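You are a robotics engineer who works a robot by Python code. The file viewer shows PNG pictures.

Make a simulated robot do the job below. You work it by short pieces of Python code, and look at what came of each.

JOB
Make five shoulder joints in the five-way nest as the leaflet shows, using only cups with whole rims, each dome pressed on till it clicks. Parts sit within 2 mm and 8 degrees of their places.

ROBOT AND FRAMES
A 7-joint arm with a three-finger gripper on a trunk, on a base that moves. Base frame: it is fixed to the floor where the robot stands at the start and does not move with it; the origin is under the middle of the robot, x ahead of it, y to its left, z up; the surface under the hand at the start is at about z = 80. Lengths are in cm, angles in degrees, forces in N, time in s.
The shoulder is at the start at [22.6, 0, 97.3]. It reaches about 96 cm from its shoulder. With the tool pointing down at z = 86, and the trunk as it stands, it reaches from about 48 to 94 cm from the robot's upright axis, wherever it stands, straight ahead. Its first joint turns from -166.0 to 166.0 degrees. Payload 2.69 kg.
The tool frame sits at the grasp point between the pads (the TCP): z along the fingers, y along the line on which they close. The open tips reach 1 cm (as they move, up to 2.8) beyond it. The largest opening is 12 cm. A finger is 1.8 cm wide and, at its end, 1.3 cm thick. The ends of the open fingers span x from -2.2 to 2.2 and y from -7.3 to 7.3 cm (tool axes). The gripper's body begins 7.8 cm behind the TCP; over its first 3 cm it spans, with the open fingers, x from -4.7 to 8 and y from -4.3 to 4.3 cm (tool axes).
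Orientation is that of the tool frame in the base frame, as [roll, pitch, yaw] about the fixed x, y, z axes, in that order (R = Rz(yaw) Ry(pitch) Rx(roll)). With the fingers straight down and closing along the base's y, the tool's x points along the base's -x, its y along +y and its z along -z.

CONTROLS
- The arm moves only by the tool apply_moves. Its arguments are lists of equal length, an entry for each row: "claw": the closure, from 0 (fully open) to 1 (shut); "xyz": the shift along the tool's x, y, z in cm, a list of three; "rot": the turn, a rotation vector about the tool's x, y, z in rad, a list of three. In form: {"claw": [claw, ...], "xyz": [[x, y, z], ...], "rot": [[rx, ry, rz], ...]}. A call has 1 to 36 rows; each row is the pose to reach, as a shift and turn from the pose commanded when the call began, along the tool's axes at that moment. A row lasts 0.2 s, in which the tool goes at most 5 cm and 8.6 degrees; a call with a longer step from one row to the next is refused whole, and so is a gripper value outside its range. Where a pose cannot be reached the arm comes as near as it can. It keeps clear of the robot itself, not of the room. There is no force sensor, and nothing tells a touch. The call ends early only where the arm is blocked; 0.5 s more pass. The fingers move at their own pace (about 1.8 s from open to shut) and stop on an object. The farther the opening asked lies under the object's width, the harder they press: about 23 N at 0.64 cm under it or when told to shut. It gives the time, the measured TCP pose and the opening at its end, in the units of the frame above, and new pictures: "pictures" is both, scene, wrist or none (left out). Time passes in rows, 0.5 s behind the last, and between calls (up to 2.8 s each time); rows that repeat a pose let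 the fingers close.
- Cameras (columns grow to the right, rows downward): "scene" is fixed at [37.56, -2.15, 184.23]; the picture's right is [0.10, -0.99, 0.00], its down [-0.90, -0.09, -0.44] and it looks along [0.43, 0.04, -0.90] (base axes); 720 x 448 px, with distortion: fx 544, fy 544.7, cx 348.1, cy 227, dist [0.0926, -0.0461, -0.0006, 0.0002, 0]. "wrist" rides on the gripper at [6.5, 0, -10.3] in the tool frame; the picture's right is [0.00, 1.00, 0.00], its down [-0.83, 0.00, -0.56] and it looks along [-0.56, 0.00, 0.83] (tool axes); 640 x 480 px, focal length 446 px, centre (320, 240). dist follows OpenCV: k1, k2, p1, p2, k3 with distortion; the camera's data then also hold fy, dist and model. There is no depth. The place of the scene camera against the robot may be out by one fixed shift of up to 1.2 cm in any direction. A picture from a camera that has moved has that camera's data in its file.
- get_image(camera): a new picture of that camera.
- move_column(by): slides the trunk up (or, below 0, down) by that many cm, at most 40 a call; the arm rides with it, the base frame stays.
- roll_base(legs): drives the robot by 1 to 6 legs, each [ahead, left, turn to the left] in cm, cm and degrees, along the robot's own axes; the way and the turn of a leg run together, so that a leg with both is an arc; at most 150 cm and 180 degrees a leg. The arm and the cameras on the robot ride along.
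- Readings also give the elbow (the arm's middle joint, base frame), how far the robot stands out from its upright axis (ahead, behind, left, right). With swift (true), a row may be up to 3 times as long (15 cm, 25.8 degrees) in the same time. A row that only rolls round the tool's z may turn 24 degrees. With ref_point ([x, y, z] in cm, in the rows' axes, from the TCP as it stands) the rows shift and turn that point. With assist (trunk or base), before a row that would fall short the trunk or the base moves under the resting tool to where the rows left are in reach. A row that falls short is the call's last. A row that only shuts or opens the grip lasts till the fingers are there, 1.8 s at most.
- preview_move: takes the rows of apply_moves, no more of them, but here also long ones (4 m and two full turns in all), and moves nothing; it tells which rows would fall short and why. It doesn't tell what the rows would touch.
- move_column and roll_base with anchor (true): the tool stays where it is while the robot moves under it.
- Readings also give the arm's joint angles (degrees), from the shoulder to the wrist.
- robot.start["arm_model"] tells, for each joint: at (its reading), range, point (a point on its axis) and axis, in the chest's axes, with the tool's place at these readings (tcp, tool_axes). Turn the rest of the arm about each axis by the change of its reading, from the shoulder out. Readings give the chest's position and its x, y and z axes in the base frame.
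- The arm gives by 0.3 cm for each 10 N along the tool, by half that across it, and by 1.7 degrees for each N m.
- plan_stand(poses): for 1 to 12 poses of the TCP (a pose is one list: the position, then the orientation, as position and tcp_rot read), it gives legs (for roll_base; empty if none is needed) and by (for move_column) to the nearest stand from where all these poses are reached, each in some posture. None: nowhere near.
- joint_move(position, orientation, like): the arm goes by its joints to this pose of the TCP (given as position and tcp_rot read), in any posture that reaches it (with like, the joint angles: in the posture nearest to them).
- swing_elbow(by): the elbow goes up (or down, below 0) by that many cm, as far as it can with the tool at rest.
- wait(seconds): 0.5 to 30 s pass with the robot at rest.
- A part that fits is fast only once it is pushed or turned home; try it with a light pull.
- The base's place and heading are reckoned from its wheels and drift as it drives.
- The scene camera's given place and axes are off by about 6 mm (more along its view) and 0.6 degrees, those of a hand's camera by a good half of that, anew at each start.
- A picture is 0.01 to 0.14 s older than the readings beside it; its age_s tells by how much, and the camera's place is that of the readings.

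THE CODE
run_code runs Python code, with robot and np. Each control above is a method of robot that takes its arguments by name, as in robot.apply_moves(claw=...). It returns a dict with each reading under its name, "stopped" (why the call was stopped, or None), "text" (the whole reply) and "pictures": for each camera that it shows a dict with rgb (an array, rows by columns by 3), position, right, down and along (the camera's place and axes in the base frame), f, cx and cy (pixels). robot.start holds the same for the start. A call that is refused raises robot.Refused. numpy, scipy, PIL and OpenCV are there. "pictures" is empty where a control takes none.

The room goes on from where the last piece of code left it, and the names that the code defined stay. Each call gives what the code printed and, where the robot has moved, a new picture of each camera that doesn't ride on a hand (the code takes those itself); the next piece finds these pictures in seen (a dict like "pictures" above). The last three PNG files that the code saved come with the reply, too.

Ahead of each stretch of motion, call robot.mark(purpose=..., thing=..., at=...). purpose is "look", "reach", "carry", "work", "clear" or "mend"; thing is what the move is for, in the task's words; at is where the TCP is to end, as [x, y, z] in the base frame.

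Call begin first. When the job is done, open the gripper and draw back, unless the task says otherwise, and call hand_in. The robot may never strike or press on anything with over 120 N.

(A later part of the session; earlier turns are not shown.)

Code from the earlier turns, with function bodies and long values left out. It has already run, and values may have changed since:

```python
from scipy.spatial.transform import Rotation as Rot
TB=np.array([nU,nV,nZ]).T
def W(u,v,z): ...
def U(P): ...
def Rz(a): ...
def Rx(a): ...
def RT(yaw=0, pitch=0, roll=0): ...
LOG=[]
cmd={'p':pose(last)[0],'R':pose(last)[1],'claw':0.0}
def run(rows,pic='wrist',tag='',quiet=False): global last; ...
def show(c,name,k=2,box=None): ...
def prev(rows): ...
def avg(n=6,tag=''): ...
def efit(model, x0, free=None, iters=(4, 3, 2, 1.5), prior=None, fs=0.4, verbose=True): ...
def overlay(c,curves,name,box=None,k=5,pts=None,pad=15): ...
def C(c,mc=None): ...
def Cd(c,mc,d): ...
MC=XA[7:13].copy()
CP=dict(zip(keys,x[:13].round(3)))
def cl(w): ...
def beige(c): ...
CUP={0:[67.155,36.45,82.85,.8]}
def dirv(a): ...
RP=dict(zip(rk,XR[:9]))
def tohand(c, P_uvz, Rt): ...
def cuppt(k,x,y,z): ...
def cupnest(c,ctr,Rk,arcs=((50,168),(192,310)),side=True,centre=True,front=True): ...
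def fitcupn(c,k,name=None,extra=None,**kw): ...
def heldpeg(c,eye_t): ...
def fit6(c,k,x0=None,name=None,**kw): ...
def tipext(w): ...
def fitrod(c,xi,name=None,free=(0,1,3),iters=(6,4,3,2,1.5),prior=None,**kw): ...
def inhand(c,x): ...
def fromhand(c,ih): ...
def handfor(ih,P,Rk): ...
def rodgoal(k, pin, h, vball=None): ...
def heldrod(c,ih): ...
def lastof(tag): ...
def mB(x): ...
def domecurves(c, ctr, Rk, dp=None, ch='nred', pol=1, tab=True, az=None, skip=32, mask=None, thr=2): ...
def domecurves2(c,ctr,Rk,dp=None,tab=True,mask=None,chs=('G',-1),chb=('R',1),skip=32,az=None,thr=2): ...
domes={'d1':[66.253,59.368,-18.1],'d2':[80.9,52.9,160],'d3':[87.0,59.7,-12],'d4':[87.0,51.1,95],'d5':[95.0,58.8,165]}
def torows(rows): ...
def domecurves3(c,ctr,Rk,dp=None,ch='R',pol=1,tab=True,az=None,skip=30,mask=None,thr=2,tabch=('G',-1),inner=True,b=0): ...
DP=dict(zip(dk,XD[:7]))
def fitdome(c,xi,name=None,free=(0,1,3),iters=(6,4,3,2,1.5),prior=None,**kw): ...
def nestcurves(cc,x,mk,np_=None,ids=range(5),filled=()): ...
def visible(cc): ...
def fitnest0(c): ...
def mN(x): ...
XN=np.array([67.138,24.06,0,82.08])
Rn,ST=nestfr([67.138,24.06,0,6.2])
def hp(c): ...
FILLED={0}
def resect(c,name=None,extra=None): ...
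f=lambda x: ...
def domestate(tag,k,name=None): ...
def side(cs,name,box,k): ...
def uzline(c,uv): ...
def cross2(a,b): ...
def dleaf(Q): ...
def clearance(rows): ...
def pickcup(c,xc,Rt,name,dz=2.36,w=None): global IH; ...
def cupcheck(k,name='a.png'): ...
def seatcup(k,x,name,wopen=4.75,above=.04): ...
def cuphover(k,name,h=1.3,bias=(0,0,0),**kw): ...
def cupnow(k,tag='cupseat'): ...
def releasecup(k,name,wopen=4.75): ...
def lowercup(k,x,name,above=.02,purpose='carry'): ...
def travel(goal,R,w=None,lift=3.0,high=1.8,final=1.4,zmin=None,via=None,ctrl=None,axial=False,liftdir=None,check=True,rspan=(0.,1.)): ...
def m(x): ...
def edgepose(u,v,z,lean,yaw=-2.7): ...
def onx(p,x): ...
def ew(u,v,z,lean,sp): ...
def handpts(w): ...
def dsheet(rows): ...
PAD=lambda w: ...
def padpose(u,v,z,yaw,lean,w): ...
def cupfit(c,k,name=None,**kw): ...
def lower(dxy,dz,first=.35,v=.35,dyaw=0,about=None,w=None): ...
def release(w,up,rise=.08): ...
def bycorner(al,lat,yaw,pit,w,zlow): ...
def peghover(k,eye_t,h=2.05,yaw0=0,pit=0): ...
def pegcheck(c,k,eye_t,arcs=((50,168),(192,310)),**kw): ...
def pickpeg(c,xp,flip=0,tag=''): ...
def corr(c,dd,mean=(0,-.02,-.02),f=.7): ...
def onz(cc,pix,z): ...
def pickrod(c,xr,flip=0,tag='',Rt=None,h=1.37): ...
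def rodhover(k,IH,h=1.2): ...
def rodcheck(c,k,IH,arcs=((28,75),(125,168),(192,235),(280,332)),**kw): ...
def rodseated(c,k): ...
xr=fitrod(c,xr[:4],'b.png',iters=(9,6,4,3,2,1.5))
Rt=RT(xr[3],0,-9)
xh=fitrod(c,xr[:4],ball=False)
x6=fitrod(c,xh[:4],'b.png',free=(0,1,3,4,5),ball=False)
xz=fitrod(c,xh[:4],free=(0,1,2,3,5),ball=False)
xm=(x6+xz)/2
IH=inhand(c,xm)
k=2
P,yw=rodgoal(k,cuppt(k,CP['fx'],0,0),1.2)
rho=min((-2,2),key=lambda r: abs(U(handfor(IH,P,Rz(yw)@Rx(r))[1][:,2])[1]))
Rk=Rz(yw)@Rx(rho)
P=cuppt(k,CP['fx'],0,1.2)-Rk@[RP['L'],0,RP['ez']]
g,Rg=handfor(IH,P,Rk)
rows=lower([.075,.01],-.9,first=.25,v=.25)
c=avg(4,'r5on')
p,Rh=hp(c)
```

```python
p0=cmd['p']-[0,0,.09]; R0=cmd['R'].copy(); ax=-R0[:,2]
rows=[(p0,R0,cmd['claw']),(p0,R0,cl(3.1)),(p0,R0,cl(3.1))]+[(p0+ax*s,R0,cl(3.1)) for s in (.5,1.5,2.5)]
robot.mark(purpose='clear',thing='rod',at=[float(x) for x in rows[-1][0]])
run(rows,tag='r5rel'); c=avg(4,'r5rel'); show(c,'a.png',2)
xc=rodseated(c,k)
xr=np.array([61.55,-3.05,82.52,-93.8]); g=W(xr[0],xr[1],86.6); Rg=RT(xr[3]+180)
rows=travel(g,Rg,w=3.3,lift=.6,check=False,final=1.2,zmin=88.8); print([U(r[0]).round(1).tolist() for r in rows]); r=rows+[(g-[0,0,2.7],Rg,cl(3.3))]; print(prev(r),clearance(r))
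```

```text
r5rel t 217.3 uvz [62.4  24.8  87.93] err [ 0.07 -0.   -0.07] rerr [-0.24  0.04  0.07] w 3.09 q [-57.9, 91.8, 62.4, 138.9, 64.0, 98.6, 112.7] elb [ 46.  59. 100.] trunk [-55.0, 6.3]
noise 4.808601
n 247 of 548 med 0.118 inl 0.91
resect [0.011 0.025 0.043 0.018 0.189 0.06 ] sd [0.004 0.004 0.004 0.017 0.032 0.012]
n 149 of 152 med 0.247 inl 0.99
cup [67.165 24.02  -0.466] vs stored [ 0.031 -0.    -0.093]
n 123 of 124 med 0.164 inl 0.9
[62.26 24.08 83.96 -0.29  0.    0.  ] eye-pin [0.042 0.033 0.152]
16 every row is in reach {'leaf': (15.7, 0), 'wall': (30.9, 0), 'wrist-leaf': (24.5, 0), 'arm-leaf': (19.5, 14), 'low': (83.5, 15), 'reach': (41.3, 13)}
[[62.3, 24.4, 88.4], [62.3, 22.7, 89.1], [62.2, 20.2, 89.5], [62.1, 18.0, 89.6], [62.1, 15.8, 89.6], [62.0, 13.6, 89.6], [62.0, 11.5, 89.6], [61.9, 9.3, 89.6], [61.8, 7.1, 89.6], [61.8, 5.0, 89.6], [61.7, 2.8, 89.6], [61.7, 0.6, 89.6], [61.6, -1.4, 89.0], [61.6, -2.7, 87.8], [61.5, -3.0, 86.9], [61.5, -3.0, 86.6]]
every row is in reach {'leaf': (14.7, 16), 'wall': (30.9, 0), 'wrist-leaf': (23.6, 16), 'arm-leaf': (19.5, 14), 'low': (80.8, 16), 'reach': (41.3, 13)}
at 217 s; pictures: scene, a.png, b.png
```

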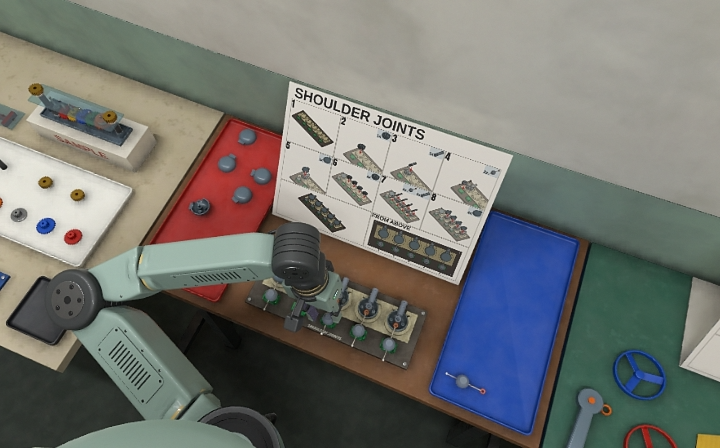

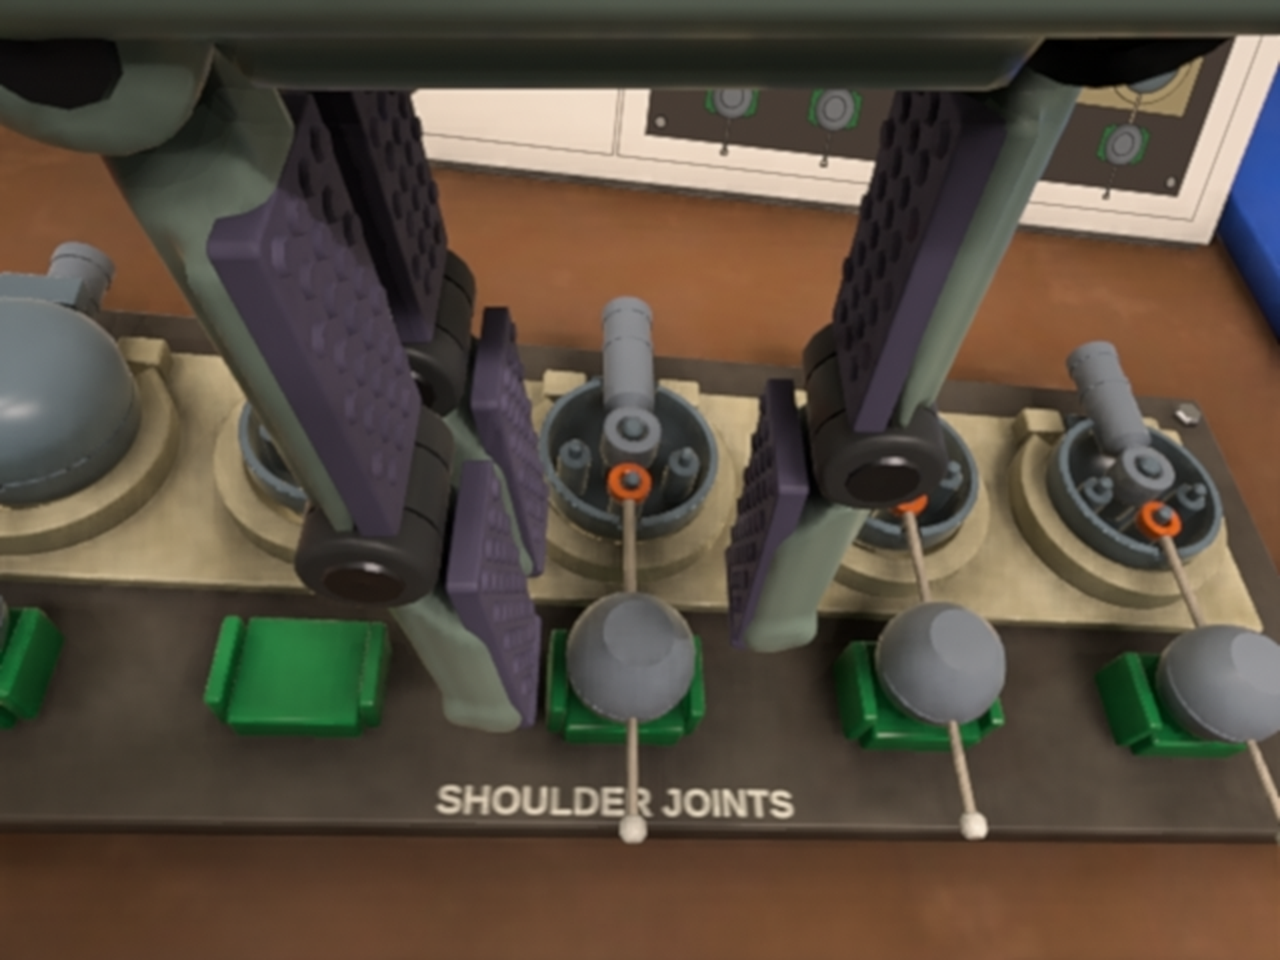

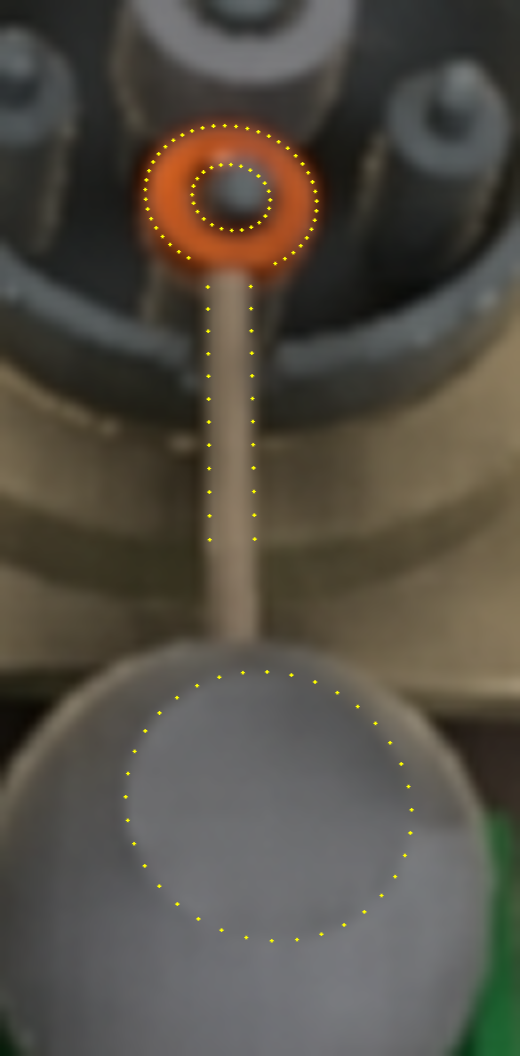

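```python
robot.mark(purpose='reach',thing='rod',at=[float(x) for x in g-[0,0,2.7]])
run(rows,tag='r1hov'); c=avg(4,'r1hov'); show(c,'a.png',2)
xr=fitrod(c,xr[:4],'b.png',iters=(12,9,6,4,3,2,1.5)); p,Rh=hp(c); print(xr.round(3),U(p).round(3),Rh.T@(W(*xr[:3])-p))
```

```text
r1hov t 221.0 uvz [61.5  -3.17 86.68] err [-0.05 -0.12  0.08] rerr [0.21 0.19 0.3 ] w 3.35 q [-1.6, 106.5, 78.1, 121.5, 69.5, 91.2, -11.4] elb [ 68.  32. 108.] trunk [-55.0, 6.3]
noise 3.5809844
n 148 of 152 med 0.27 inl 0.9
[ 61.542  -3.196  82.52  -93.87    0.      0.   ] [61.533 -3.129 86.619] [ 0.0768451  -0.03139341  4.0991355 ]
at 221 s; pictures: scene, a.png, b.png
```

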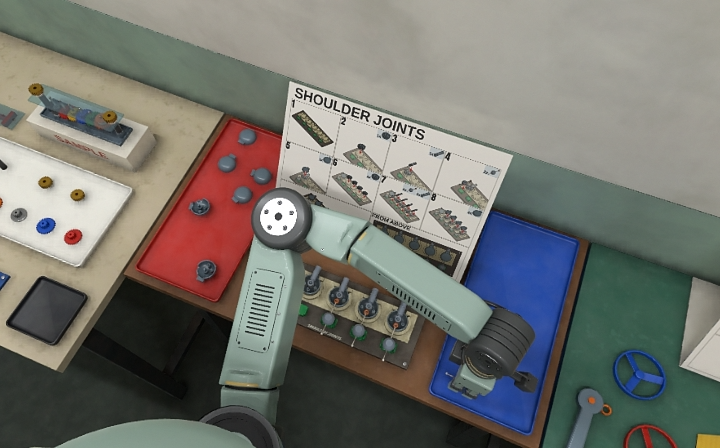

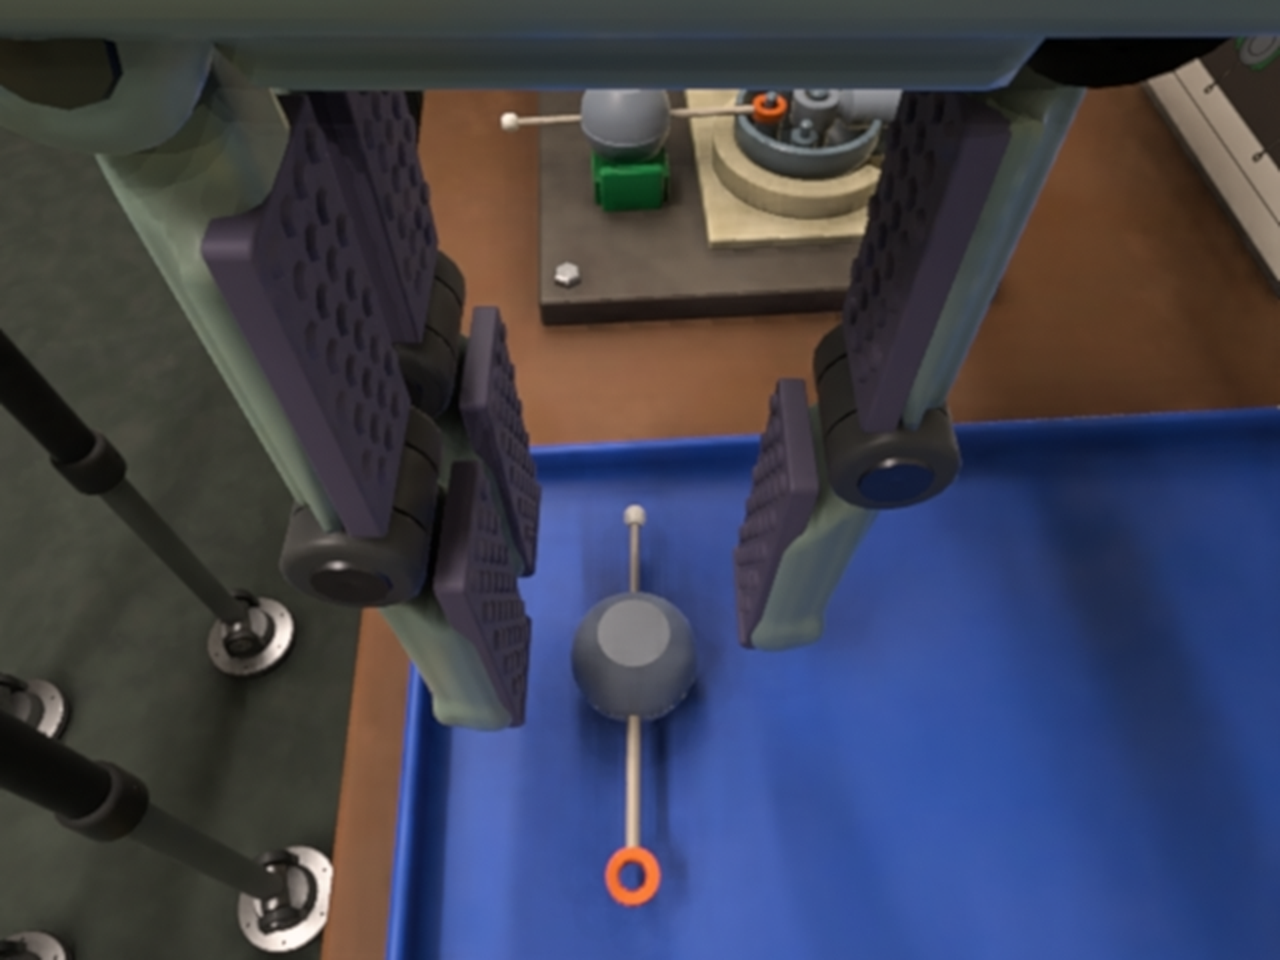

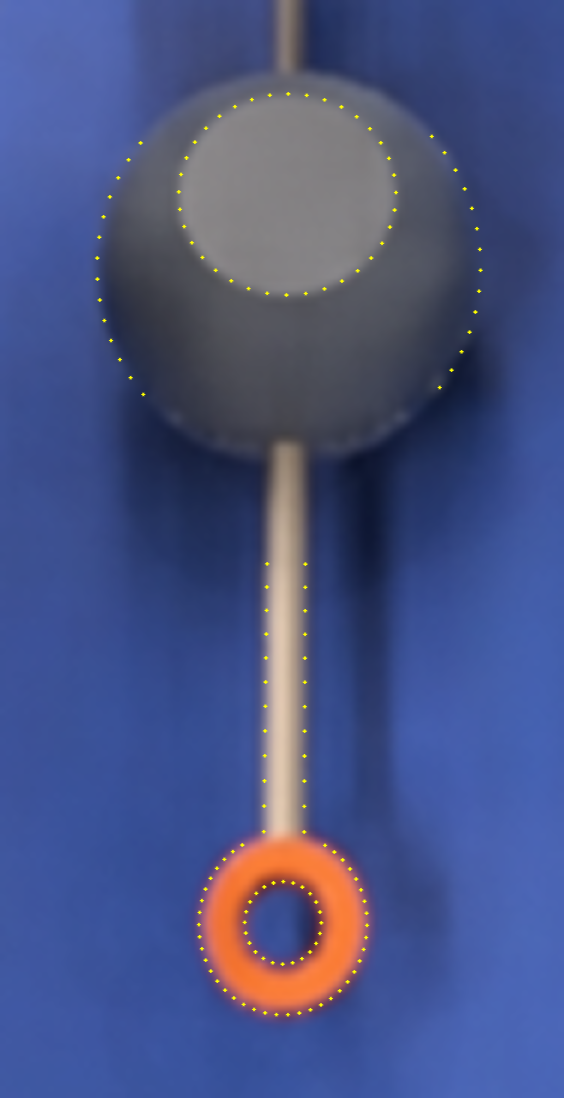

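```python
c=pickrod(c,xr,flip=180,tag='r1grip',h=1.35); show(c,'a.png',2)
xh=fitrod(c,xr[:4],'b.png',ball=False); xz=fitrod(c,xh[:4],free=(0,1,2,3,5),ball=False); x6=fitrod(c,xh[:4],free=(0,1,3,4,5),ball=False); IH=inhand(c,xh); print(xh.round(3),xz.round(2),x6.round(2),U(hp(c)[0]).round(3),IH[0].round(3))
k=1
g,Rg=rodhover(k,IH)
rows=travel(g,Rg,lift=3.2,final=1.0,zmin=89.2); print([U(r[0]).round(1).tolist() for r in rows])
```

```text
r1grip t 223.3 uvz [61.42 -3.12 83.89] err [-0.09 -0.01  0.04] rerr [-0.14  0.17  0.08] w 2.3 q [-1.7, 104.8, 81.2, 123.5, 73.0, 88.7, -11.7] elb [ 68.  32. 107.] trunk [-55.0, 6.3]
noise 3.0732584
n 124 of 124 med 0.377 inl 0.78
n 122 of 124 med 0.266 inl 0.86
n 122 of 124 med 0.319 inl 0.88
[ 61.441  -3.171  82.52  -94.001   0.      0.   ] [ 61.44  -3.13  82.44 -94.13   0.     0.15] [ 61.44  -3.17  82.52 -94.12   3.09   0.14] [61.433 -3.115 83.864] [ 0.05  -0.012  1.344]
18 every row is in reach {'leaf': (14.9, 17), 'wall': (28.5, 14), 'wrist-leaf': (23.7, 17), 'arm-leaf': (19.5, 1), 'low': (81.3, 0), 'reach': (40.8, 1)}
[[61.5, -3.1, 84.3], [61.5, -3.1, 85.6], [61.5, -1.9, 87.4], [61.6, 0.6, 88.8], [61.7, 3.3, 89.2], [61.7, 5.8, 89.2], [61.8, 8.3, 89.2], [61.8, 10.8, 89.2], [61.9, 13.3, 89.2], [62.0, 15.8, 89.2], [62.0, 18.3, 89.2], [62.1, 20.8, 89.2], [62.1, 23.3, 89.2], [62.2, 25.8, 89.2], [62.2, 28.1, 88.8], [62.3, 29.7, 87.6], [62.3, 30.2, 86.7], [62.3, 30.2, 86.3]]
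at 223 s; pictures: scene, a.png, b.png
```

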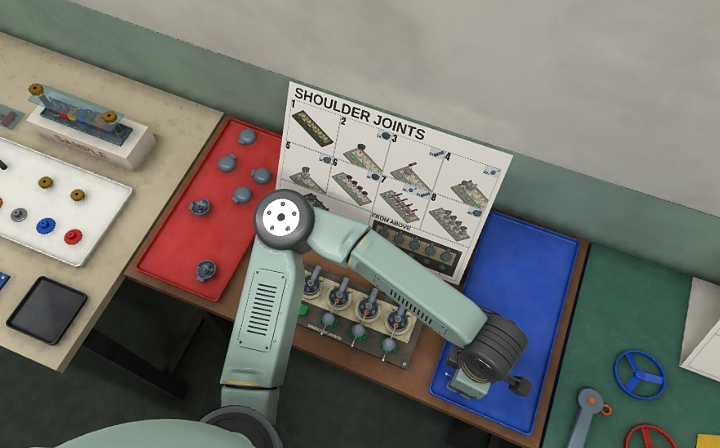

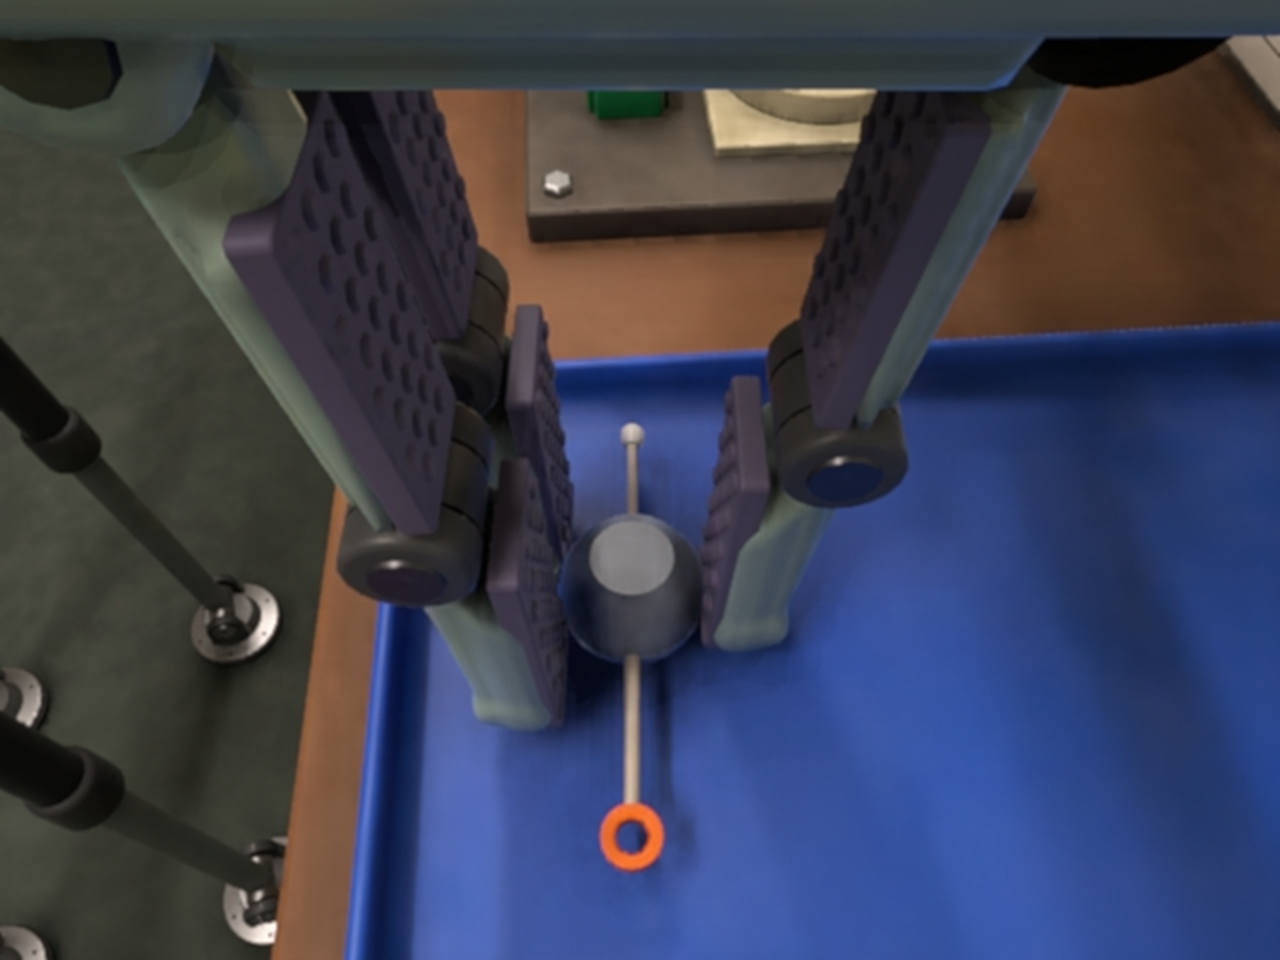

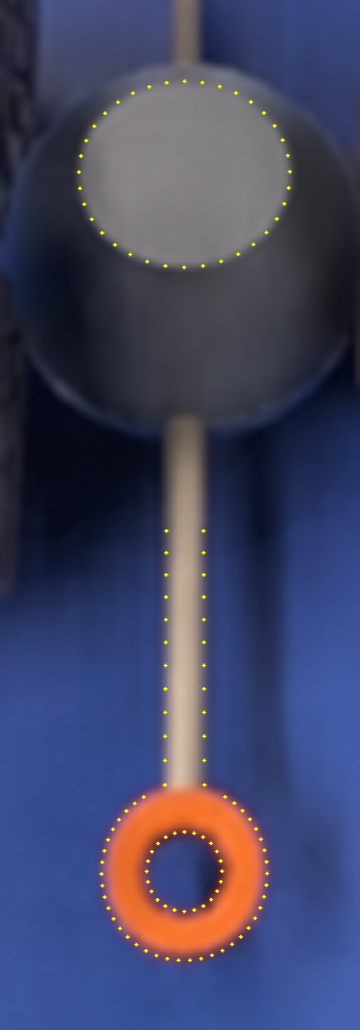

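```python
robot.mark(purpose='carry',thing='rod',at=[float(x) for x in g+[0,0,-1.0]])
run(rows,tag='r1over'); c=avg(4,'r1over'); show(c,'a.png',2)
xc,dd,xb=rodcheck(c,k,IH,front=False,arcs=((60,168),(192,300)))
```

```text
r1over t 227.2 uvz [62.23 30.11 86.42] err [-0.07 -0.14  0.07] rerr [-0.19  0.22 -0.26] w 2.3 q [-67.7, 104.0, 69.4, 139.6, 65.2, 92.0, -57.6] elb [ 40.  59. 107.] trunk [-55.0, 6.3]
noise 1.5740019
n 145 of 324 med 0.304 inl 0.77
resect [-0.266 -0.151 -0.097 -0.038 -2.231 -0.014] sd [0.028 0.009 0.023 0.089 0.308 0.035]
n 74 of 92 med 0.373 inl 0.82
cup [67.173 30.255 -0.448] vs stored [-0.125  0.018 -0.088]
n 63 of 64 med 0.3 inl 0.81
n 36 of 36 med 0.094 inl 1.0
eye moved [0.019 0.002 0.   ] ball moved [ 0. -0.  0.]
eye [66.06  29.959 84.117] ball [62.12 29.98 84.94 -0.32 -2.02 -0.21] ball v off -0.278 pin-eye [ 0.056  0.305 -1.277] hp-cmd [-0.279 -0.268 -0.064]
at 227 s; pictures: scene, a.png, b.png
```

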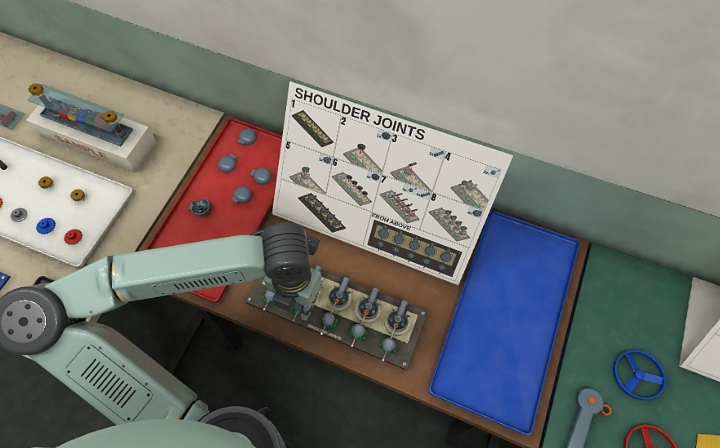

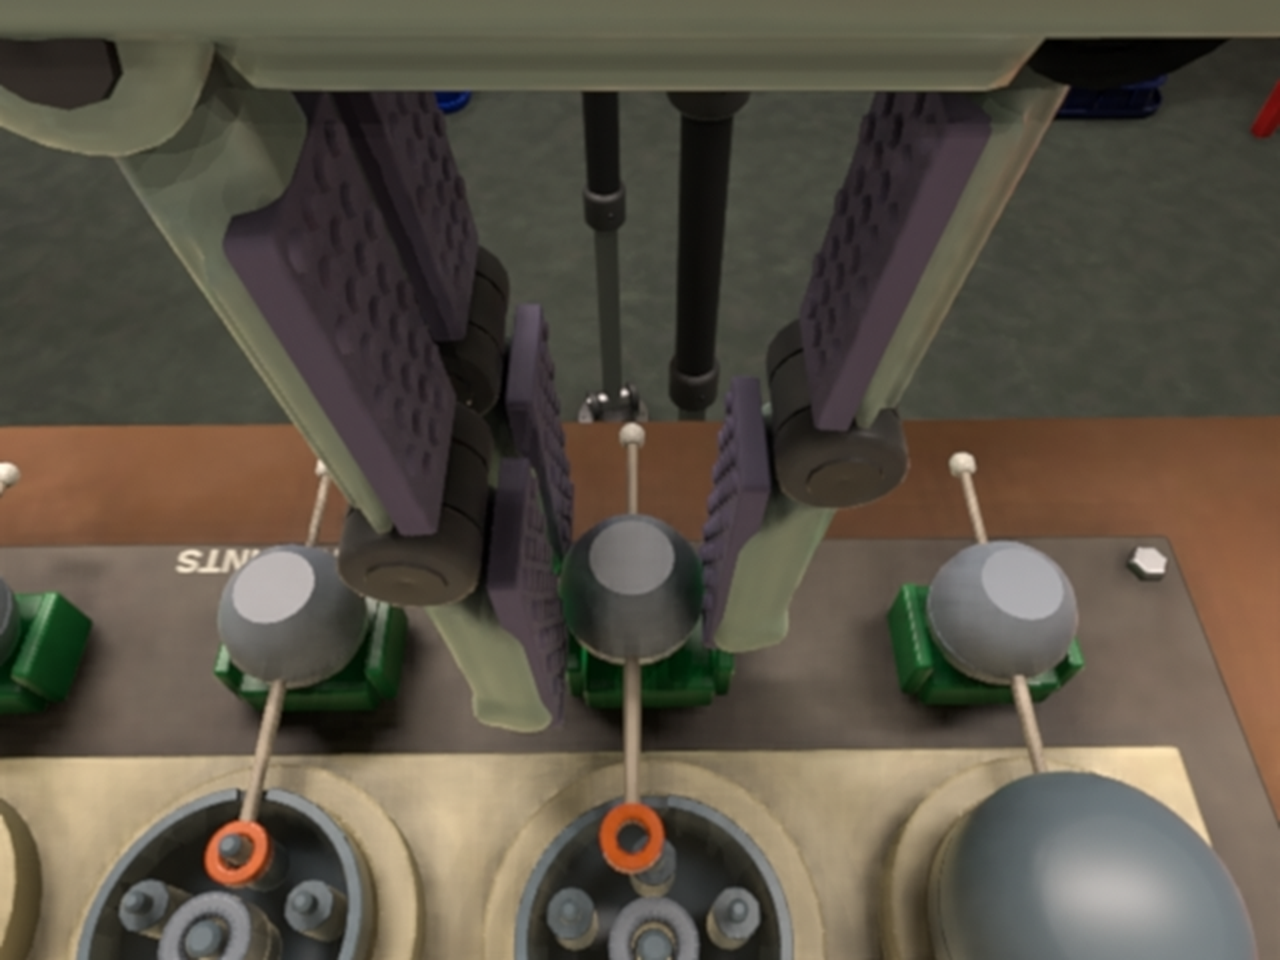

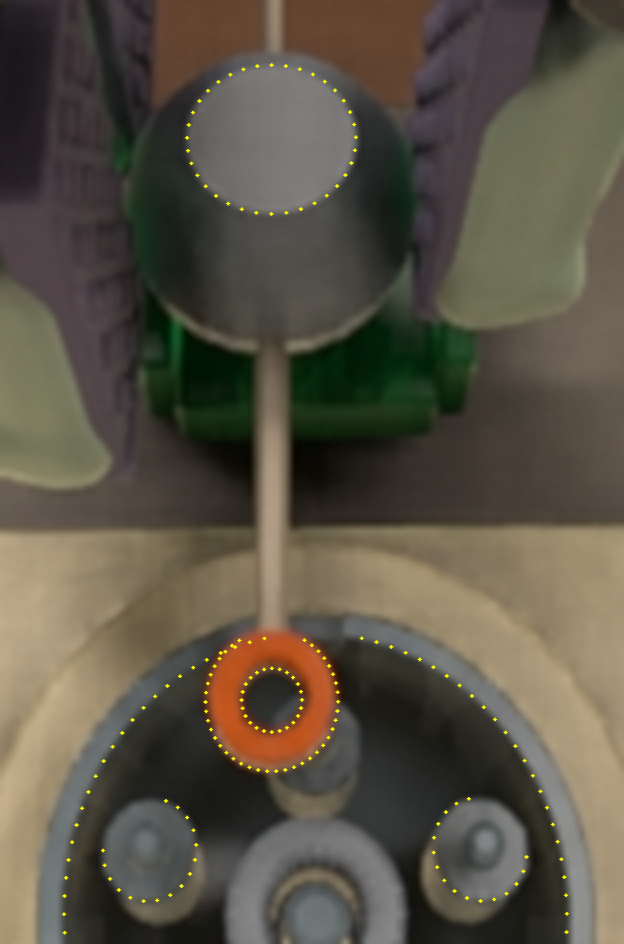

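```python
def resect2(c,name=None,s=.12,gain=8.,extra=None):
    c.pop('hp',None); mk=beige(c); ids=visible(C(c))
    def f(d):
        cc=Cd(c,MC,d); return nestcurves(cc,XN,mk,None,ids,FILLED)+(extra(cc) if extra else [])
    d=efit(f,np.zeros(6),free=[0,1,2],iters=(7,5,3,2),verbose=False)
    d=efit(f,d,iters=(2,1.5,1.5),prior=lambda d: d[3:]/s*.6*np.array([1,gain,1]))
    print('resect2',d.round(3),'sd',efit.sd.round(3))
    if name: overlay(c,f(d),name,box=(0,100,640,480),k=2)
    p,Rh=hp(c); c['hp']=(p+TB@d[:3],Rot.from_rotvec(TB@np.radians(d[3:6])).as_matrix()@Rh); return d
resect2(c,'c.png')
def rodcheck2(c,k,IH,arcs,**kw):
    xc=cupfit(c,k,arcs=arcs,**kw); e,x=heldrod(c,IH); pin=xc[:3]+Rz(xc[3])@[CP['fx'],0,0]
    print('eye',e.round(3),'ball',x.round(2),'ball v off',round(x[1]-ST[k][1],3),'pin-eye',(pin-e).round(3),'hp-cmd',U(hp(c)[0]-cmd['p']).round(3)); overlay(c,cupfit.curves+heldrod.curves,'b.png'); return xc,pin-e,x
xc,dd,xb=rodcheck2(c,k,IH,front=False,arcs=((95,168),(192,265)))
print(cupfit(c,2,arcs=((95,168),(192,265)),front=False))
```

```text
n 148 of 324 med 0.296 inl 0.69
resect2 [-0.073 -0.179 -0.022  0.231 -0.001 -0.118] sd [0.004 0.01  0.012 0.106 0.011 0.042]
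n 84 of 92 med 0.134 inl 0.89
cup [67.246 30.234 -0.613] vs stored [-0.052 -0.004 -0.253]
n 63 of 64 med 0.301 inl 0.81
n 36 of 36 med 0.094 inl 1.0
eye moved [0.019 0.002 0.   ] ball moved [ 0. -0.  0.]
eye [66.165 29.934 84.037] ball [62.26 29.96 85.01 -0.42  0.21  0.04] ball v off -0.3 pin-eye [ 0.024  0.311 -1.197] hp-cmd [-0.086 -0.296  0.011]
n 89 of 92 med 0.077 inl 0.97
cup [67.088 23.995 -0.738] vs stored [-0.045 -0.026 -0.364]
[67.08841531 23.99489674 82.84       -0.73768733]
at 227 s; pictures: c.png, b.png
```

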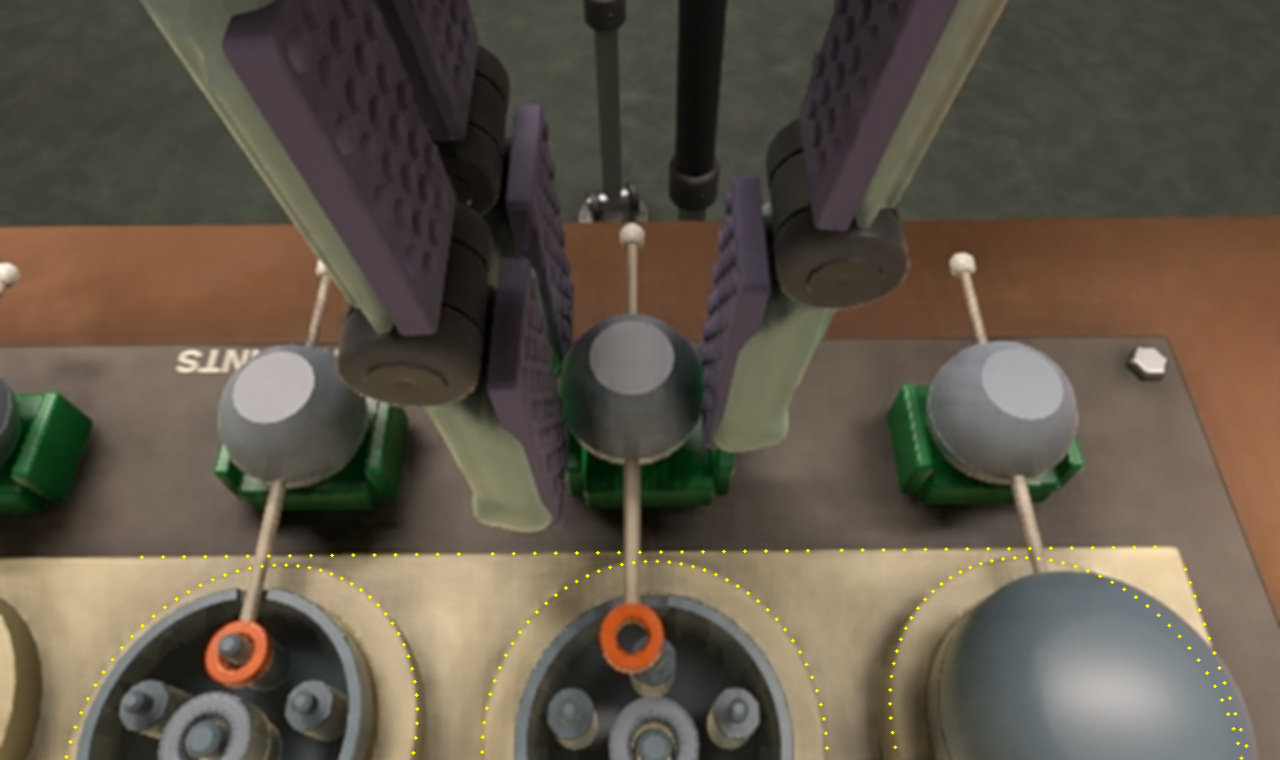

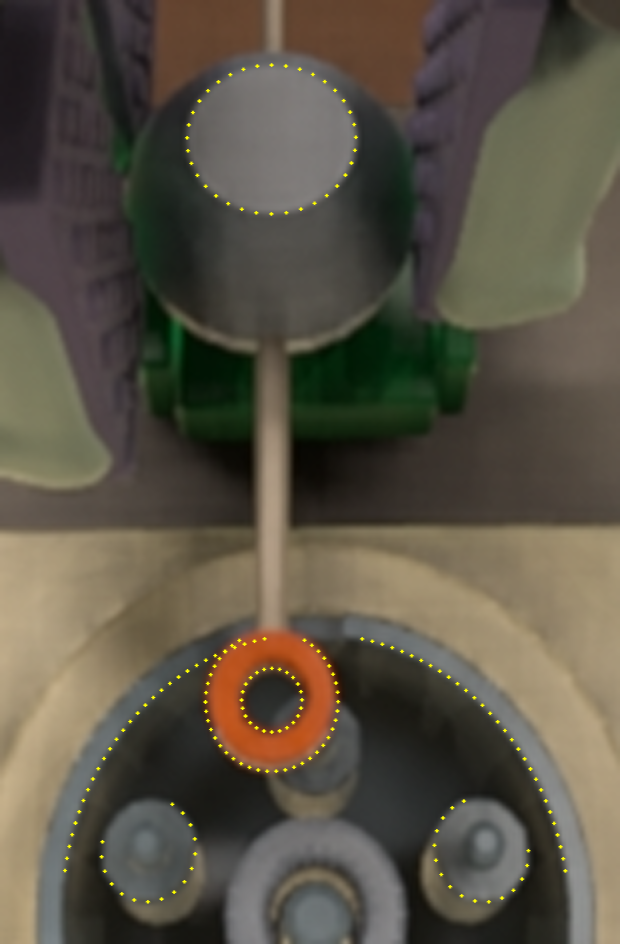

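```python
rows=lower([.02,.28],-.44,first=.2,v=.25)
run(rows,tag='r1mid'); c=avg(4,'r1mid'); show(c,'a.png',2)
resect2(c); xc,dd,xb=rodcheck2(c,k,IH,front=False,arcs=((110,168),(192,250)))
```

```text
r1mid t 227.9 uvz [62.3  30.55 85.95] err [-0.01  0.03  0.04] rerr [-0.19  0.22 -0.26] w 2.3 q [-68.2, 103.5, 70.0, 139.8, 66.0, 92.0, -57.0] elb [ 40.  59. 107.] trunk [-55.0, 6.3]
noise 5.352485
n 146 of 324 med 0.301 inl 0.68
resect2 [-0.074 -0.16   0.034  0.314 -0.001 -0.182] sd [0.005 0.01  0.015 0.119 0.012 0.043]
n 87 of 92 med 0.072 inl 0.91
cup [67.246 30.227 -0.509] vs stored [-0.051 -0.01  -0.148]
n 62 of 64 med 0.31 inl 0.74
n 36 of 36 med 0.104 inl 1.0
eye moved [ 0.018 -0.     0.   ] ball moved [0.001 0.    0.   ]
eye [66.171 30.324 83.667] ball [62.26 30.35 84.65 -0.46  0.21  0.08] ball v off 0.094 pin-eye [ 0.018 -0.087 -0.827] hp-cmd [-0.098 -0.182  0.082]
at 228 s; pictures: scene, a.png, b.png
```

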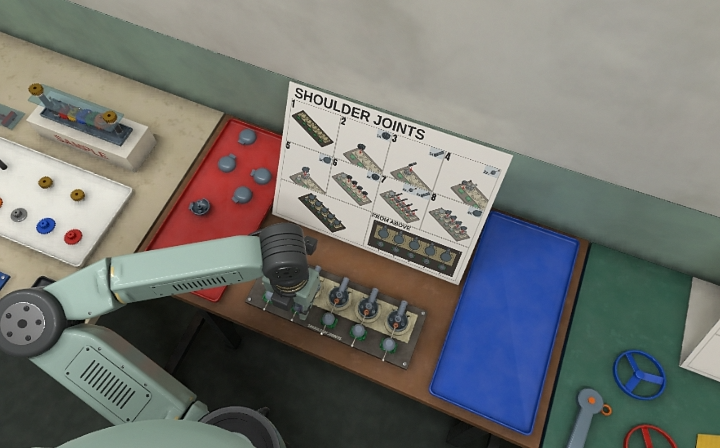

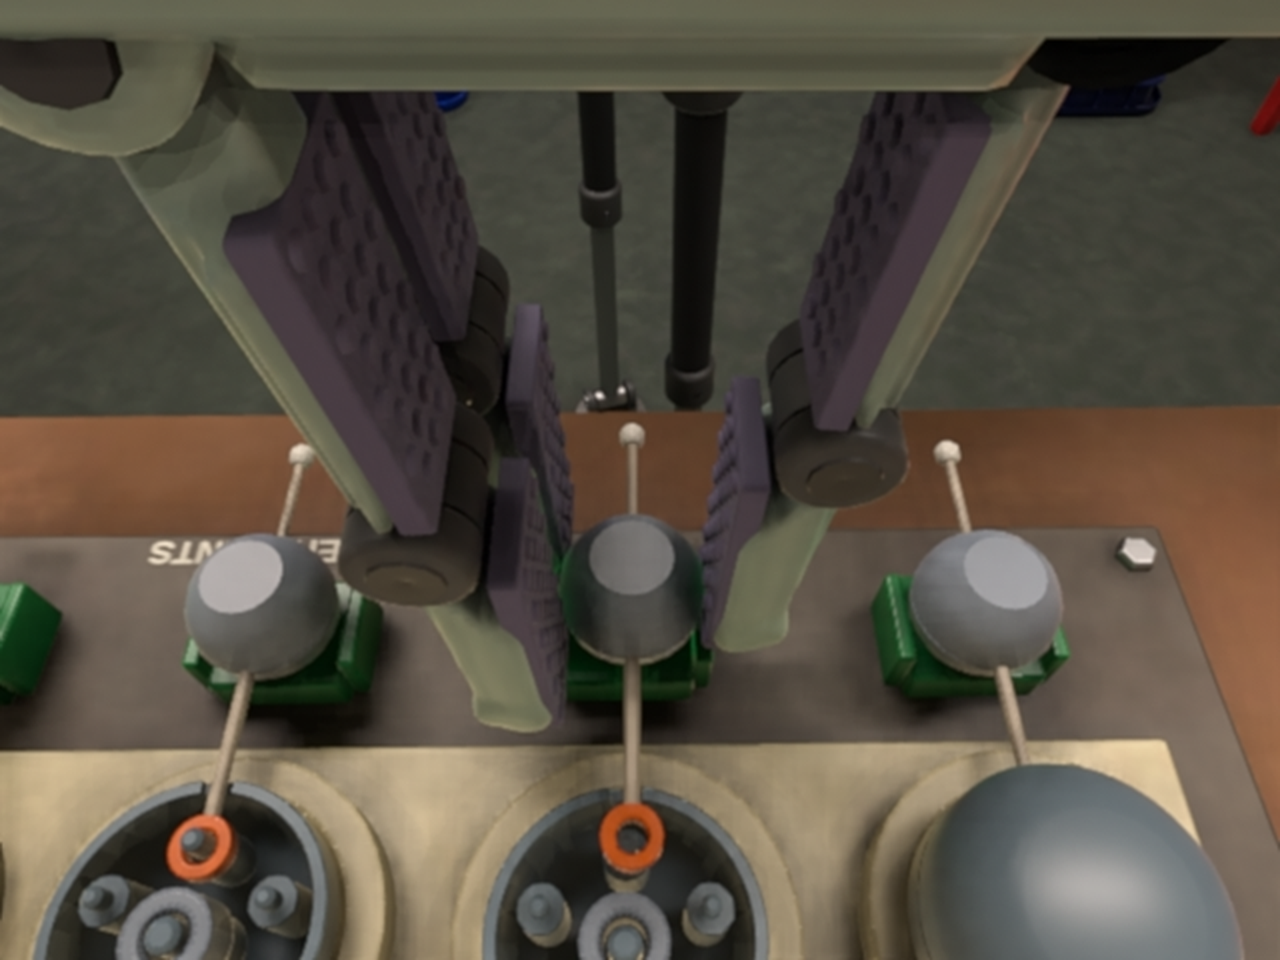

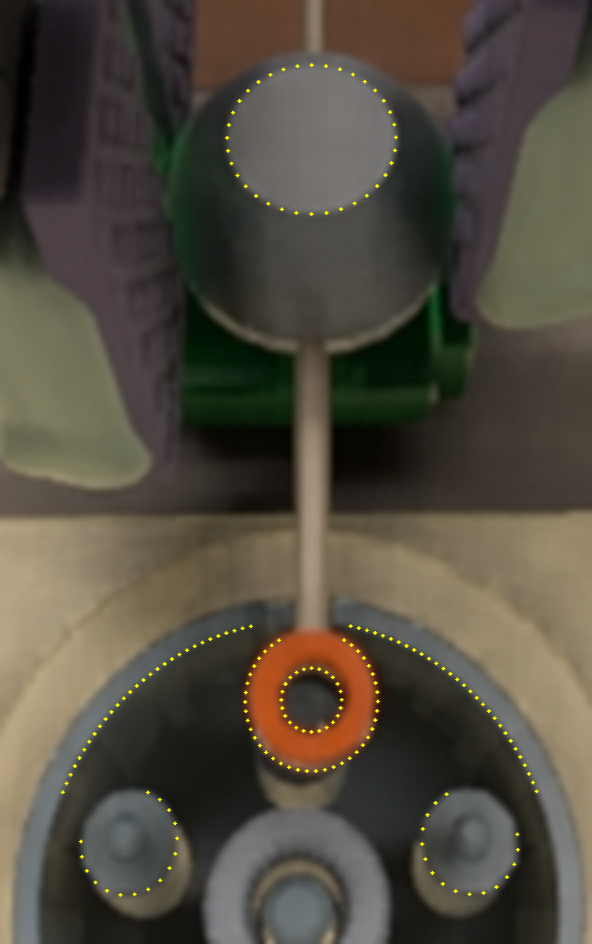

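```python
rows=lower([.01,-.055],-.58,first=.12,v=.24)
run(rows,tag='r1on'); c=avg(4,'r1on'); show(c,'a.png',2)
resect2(c); xc,dd,xb=rodcheck2(c,k,IH,front=False,arcs=((110,168),(192,250)))
```

```text
r1on t 228.9 uvz [62.26 30.39 85.38] err [-0.07 -0.08  0.05] rerr [-0.19  0.12 -0.36] w 2.3 q [-68.1, 103.2, 70.9, 140.2, 66.9, 91.4, -57.2] elb [ 40.  59. 107.] trunk [-55.0, 6.3]
noise 2.6315453
n 139 of 324 med 0.333 inl 0.76
resect2 [-0.073 -0.141  0.087  0.233 -0.001 -0.101] sd [0.005 0.009 0.013 0.106 0.013 0.047]
n 88 of 92 med 0.089 inl 0.9
cup [67.199 30.263 -0.847] vs stored [-0.099  0.025 -0.487]
n 57 of 64 med 0.437 inl 0.68
n 36 of 36 med 0.114 inl 1.0
eye moved [0.019 0.003 0.   ] ball moved [ 0.002 -0.     0.   ]
eye [66.201 30.264 83.09 ] ball [62.29 30.29 84.06 -0.47  0.15  0.06] ball v off 0.033 pin-eye [-0.059  0.014 -0.25 ] hp-cmd [-0.082 -0.189  0.081]
at 229 s; pictures: scene, a.png, b.png
```

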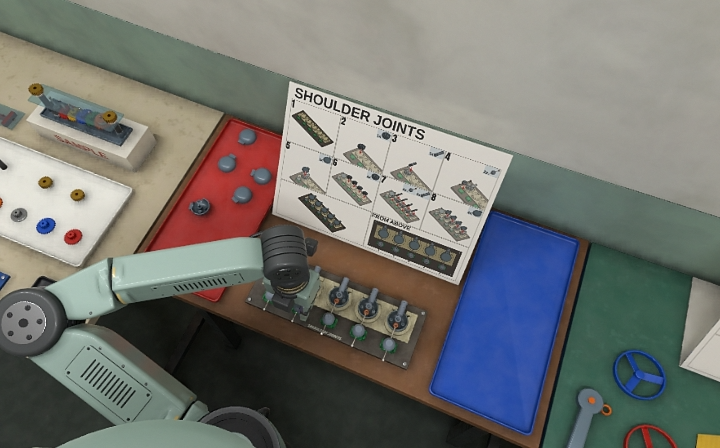

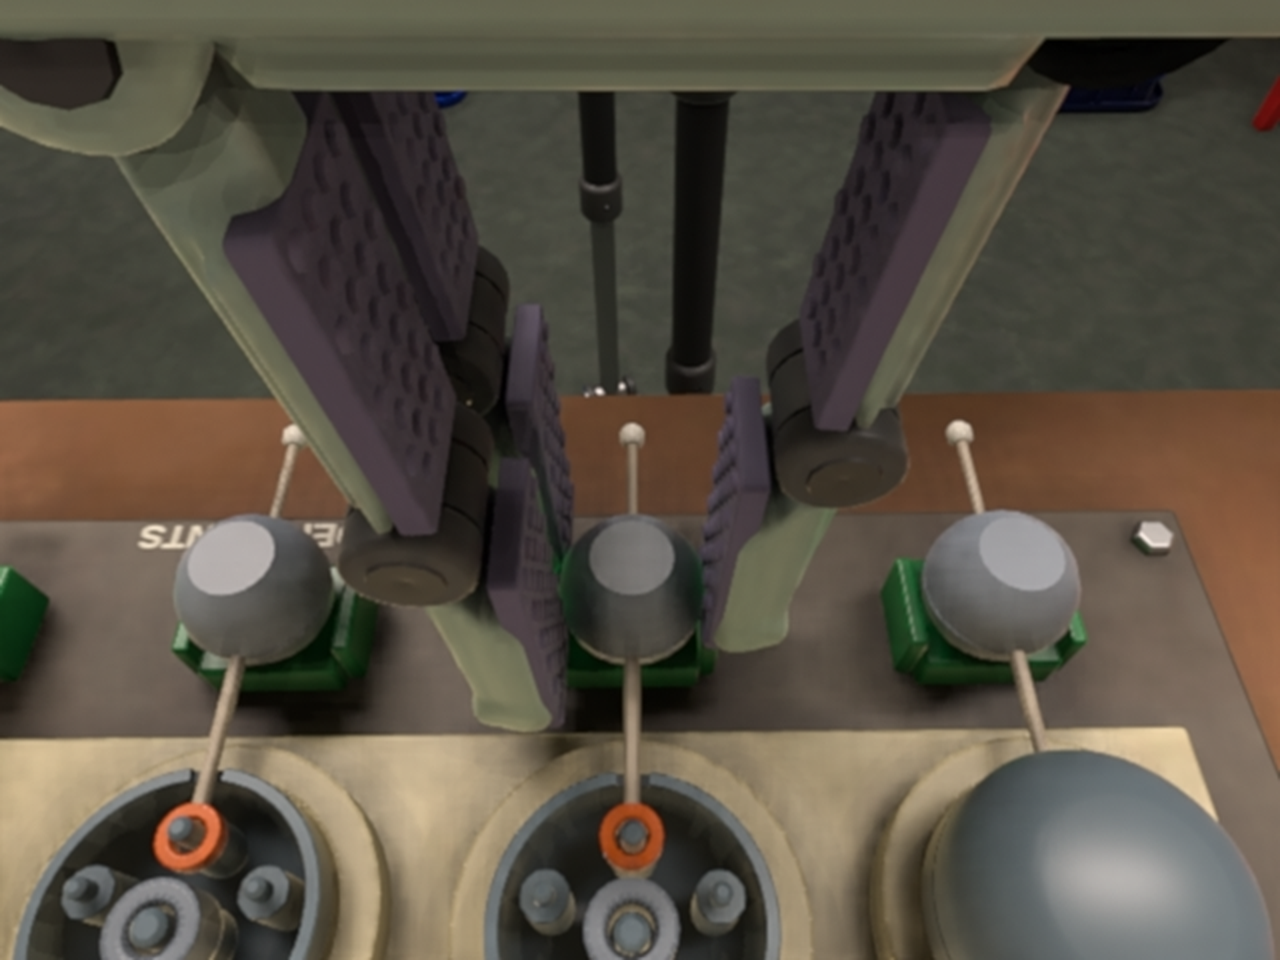

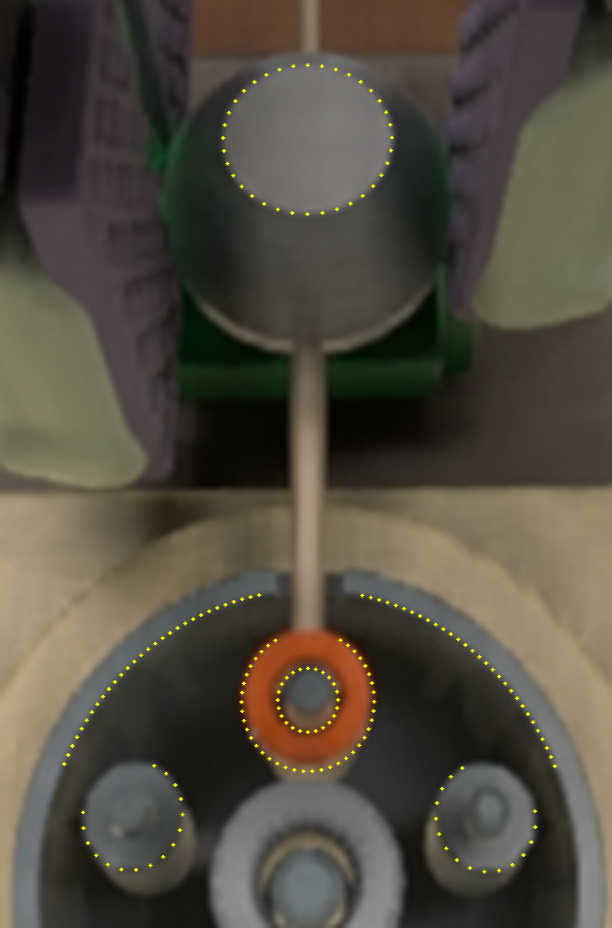

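```python
rows=release(3.2,2.6,rise=-.04)
robot.mark(purpose='clear',thing='rod',at=[float(x) for x in rows[-1][0]])
run(rows,tag='r1rel'); c=avg(6,'r1rel'); show(c,'a.png',2)
resect2(c); xB1=cupfit(c,1,arcs=((110,168),(192,250)),front=False); cv=cupfit.curves; xB2=cupfit(c,2,arcs=((110,168),(192,250)),front=False); overlay(c,cv+cupfit.curves,'b.png')
xq=fitrod(c,[CUP[1][0]-4.95,ST[1][1],83.9,0],free=(0,1,2,3),ball=False); print(xq.round(2))
print(domes); print(DP); print([(q['tag'],q['id']) for q in LOG if q['tag'].startswith('d')])
```

```text
r1rel t 230.7 uvz [62.19 30.53 87.97] err [-0.13  0.06  0.08] rerr [-0.19  0.12 -0.36] w 3.16 q [-68.6, 104.7, 66.7, 138.4, 62.9, 93.4, -56.4] elb [ 40.  59. 108.] trunk [-55.0, 6.3]
noise 3.643209
n 157 of 324 med 0.341 inl 0.75
resect2 [-0.14  -0.074  0.092  0.003 -0.002 -0.138] sd [0.005 0.011 0.013 0.079 0.013 0.044]
n 79 of 92 med 0.064 inl 0.96
cup [67.204 30.275 -0.835] vs stored [-0.094  0.038 -0.475]
n 89 of 92 med 0.075 inl 0.97
cup [67.087 23.987 -0.768] vs stored [-0.047 -0.033 -0.394]
n 109 of 124 med 0.265 inl 0.76
[62.26 30.3  84.04 -0.38  0.    0.  ]
{'d1': [66.253, 59.368, -18.1], 'd2': [81.17, 52.9, 158.5], 'd3': [np.float64(86.87646222630123), np.float64(59.86112456266407), np.float64(-10.722054061347123)], 'd4': [np.float64(87.14152681308389), np.float64(51.13798763335647), np.float64(97.9317013767132)], 'd5': [np.float64(95.0967628622561), np.float64(59.00720348548043), np.float64(168.97393385904195)]}
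{'R': np.float64(1.9956502535252942), 'H': np.float64(1.543330894255172), 'n': np.float64(3.067989908398915), 'tx': np.float64(2.49882907305915), 'tw': np.float64(0.8142809264189907), 'tz': np.float64(1.0500670889354407), 'ti': np.float64(1.7826398960722927)}
[('d1hover', 35), ('d1hover', 36), ('d1down', 37), ('d1held', 38), ('domeover', 39), ('domeover', 40), ('domepre', 41), ('domerel', 45)]
at 231 s; pictures: scene, a.png, b.png
```

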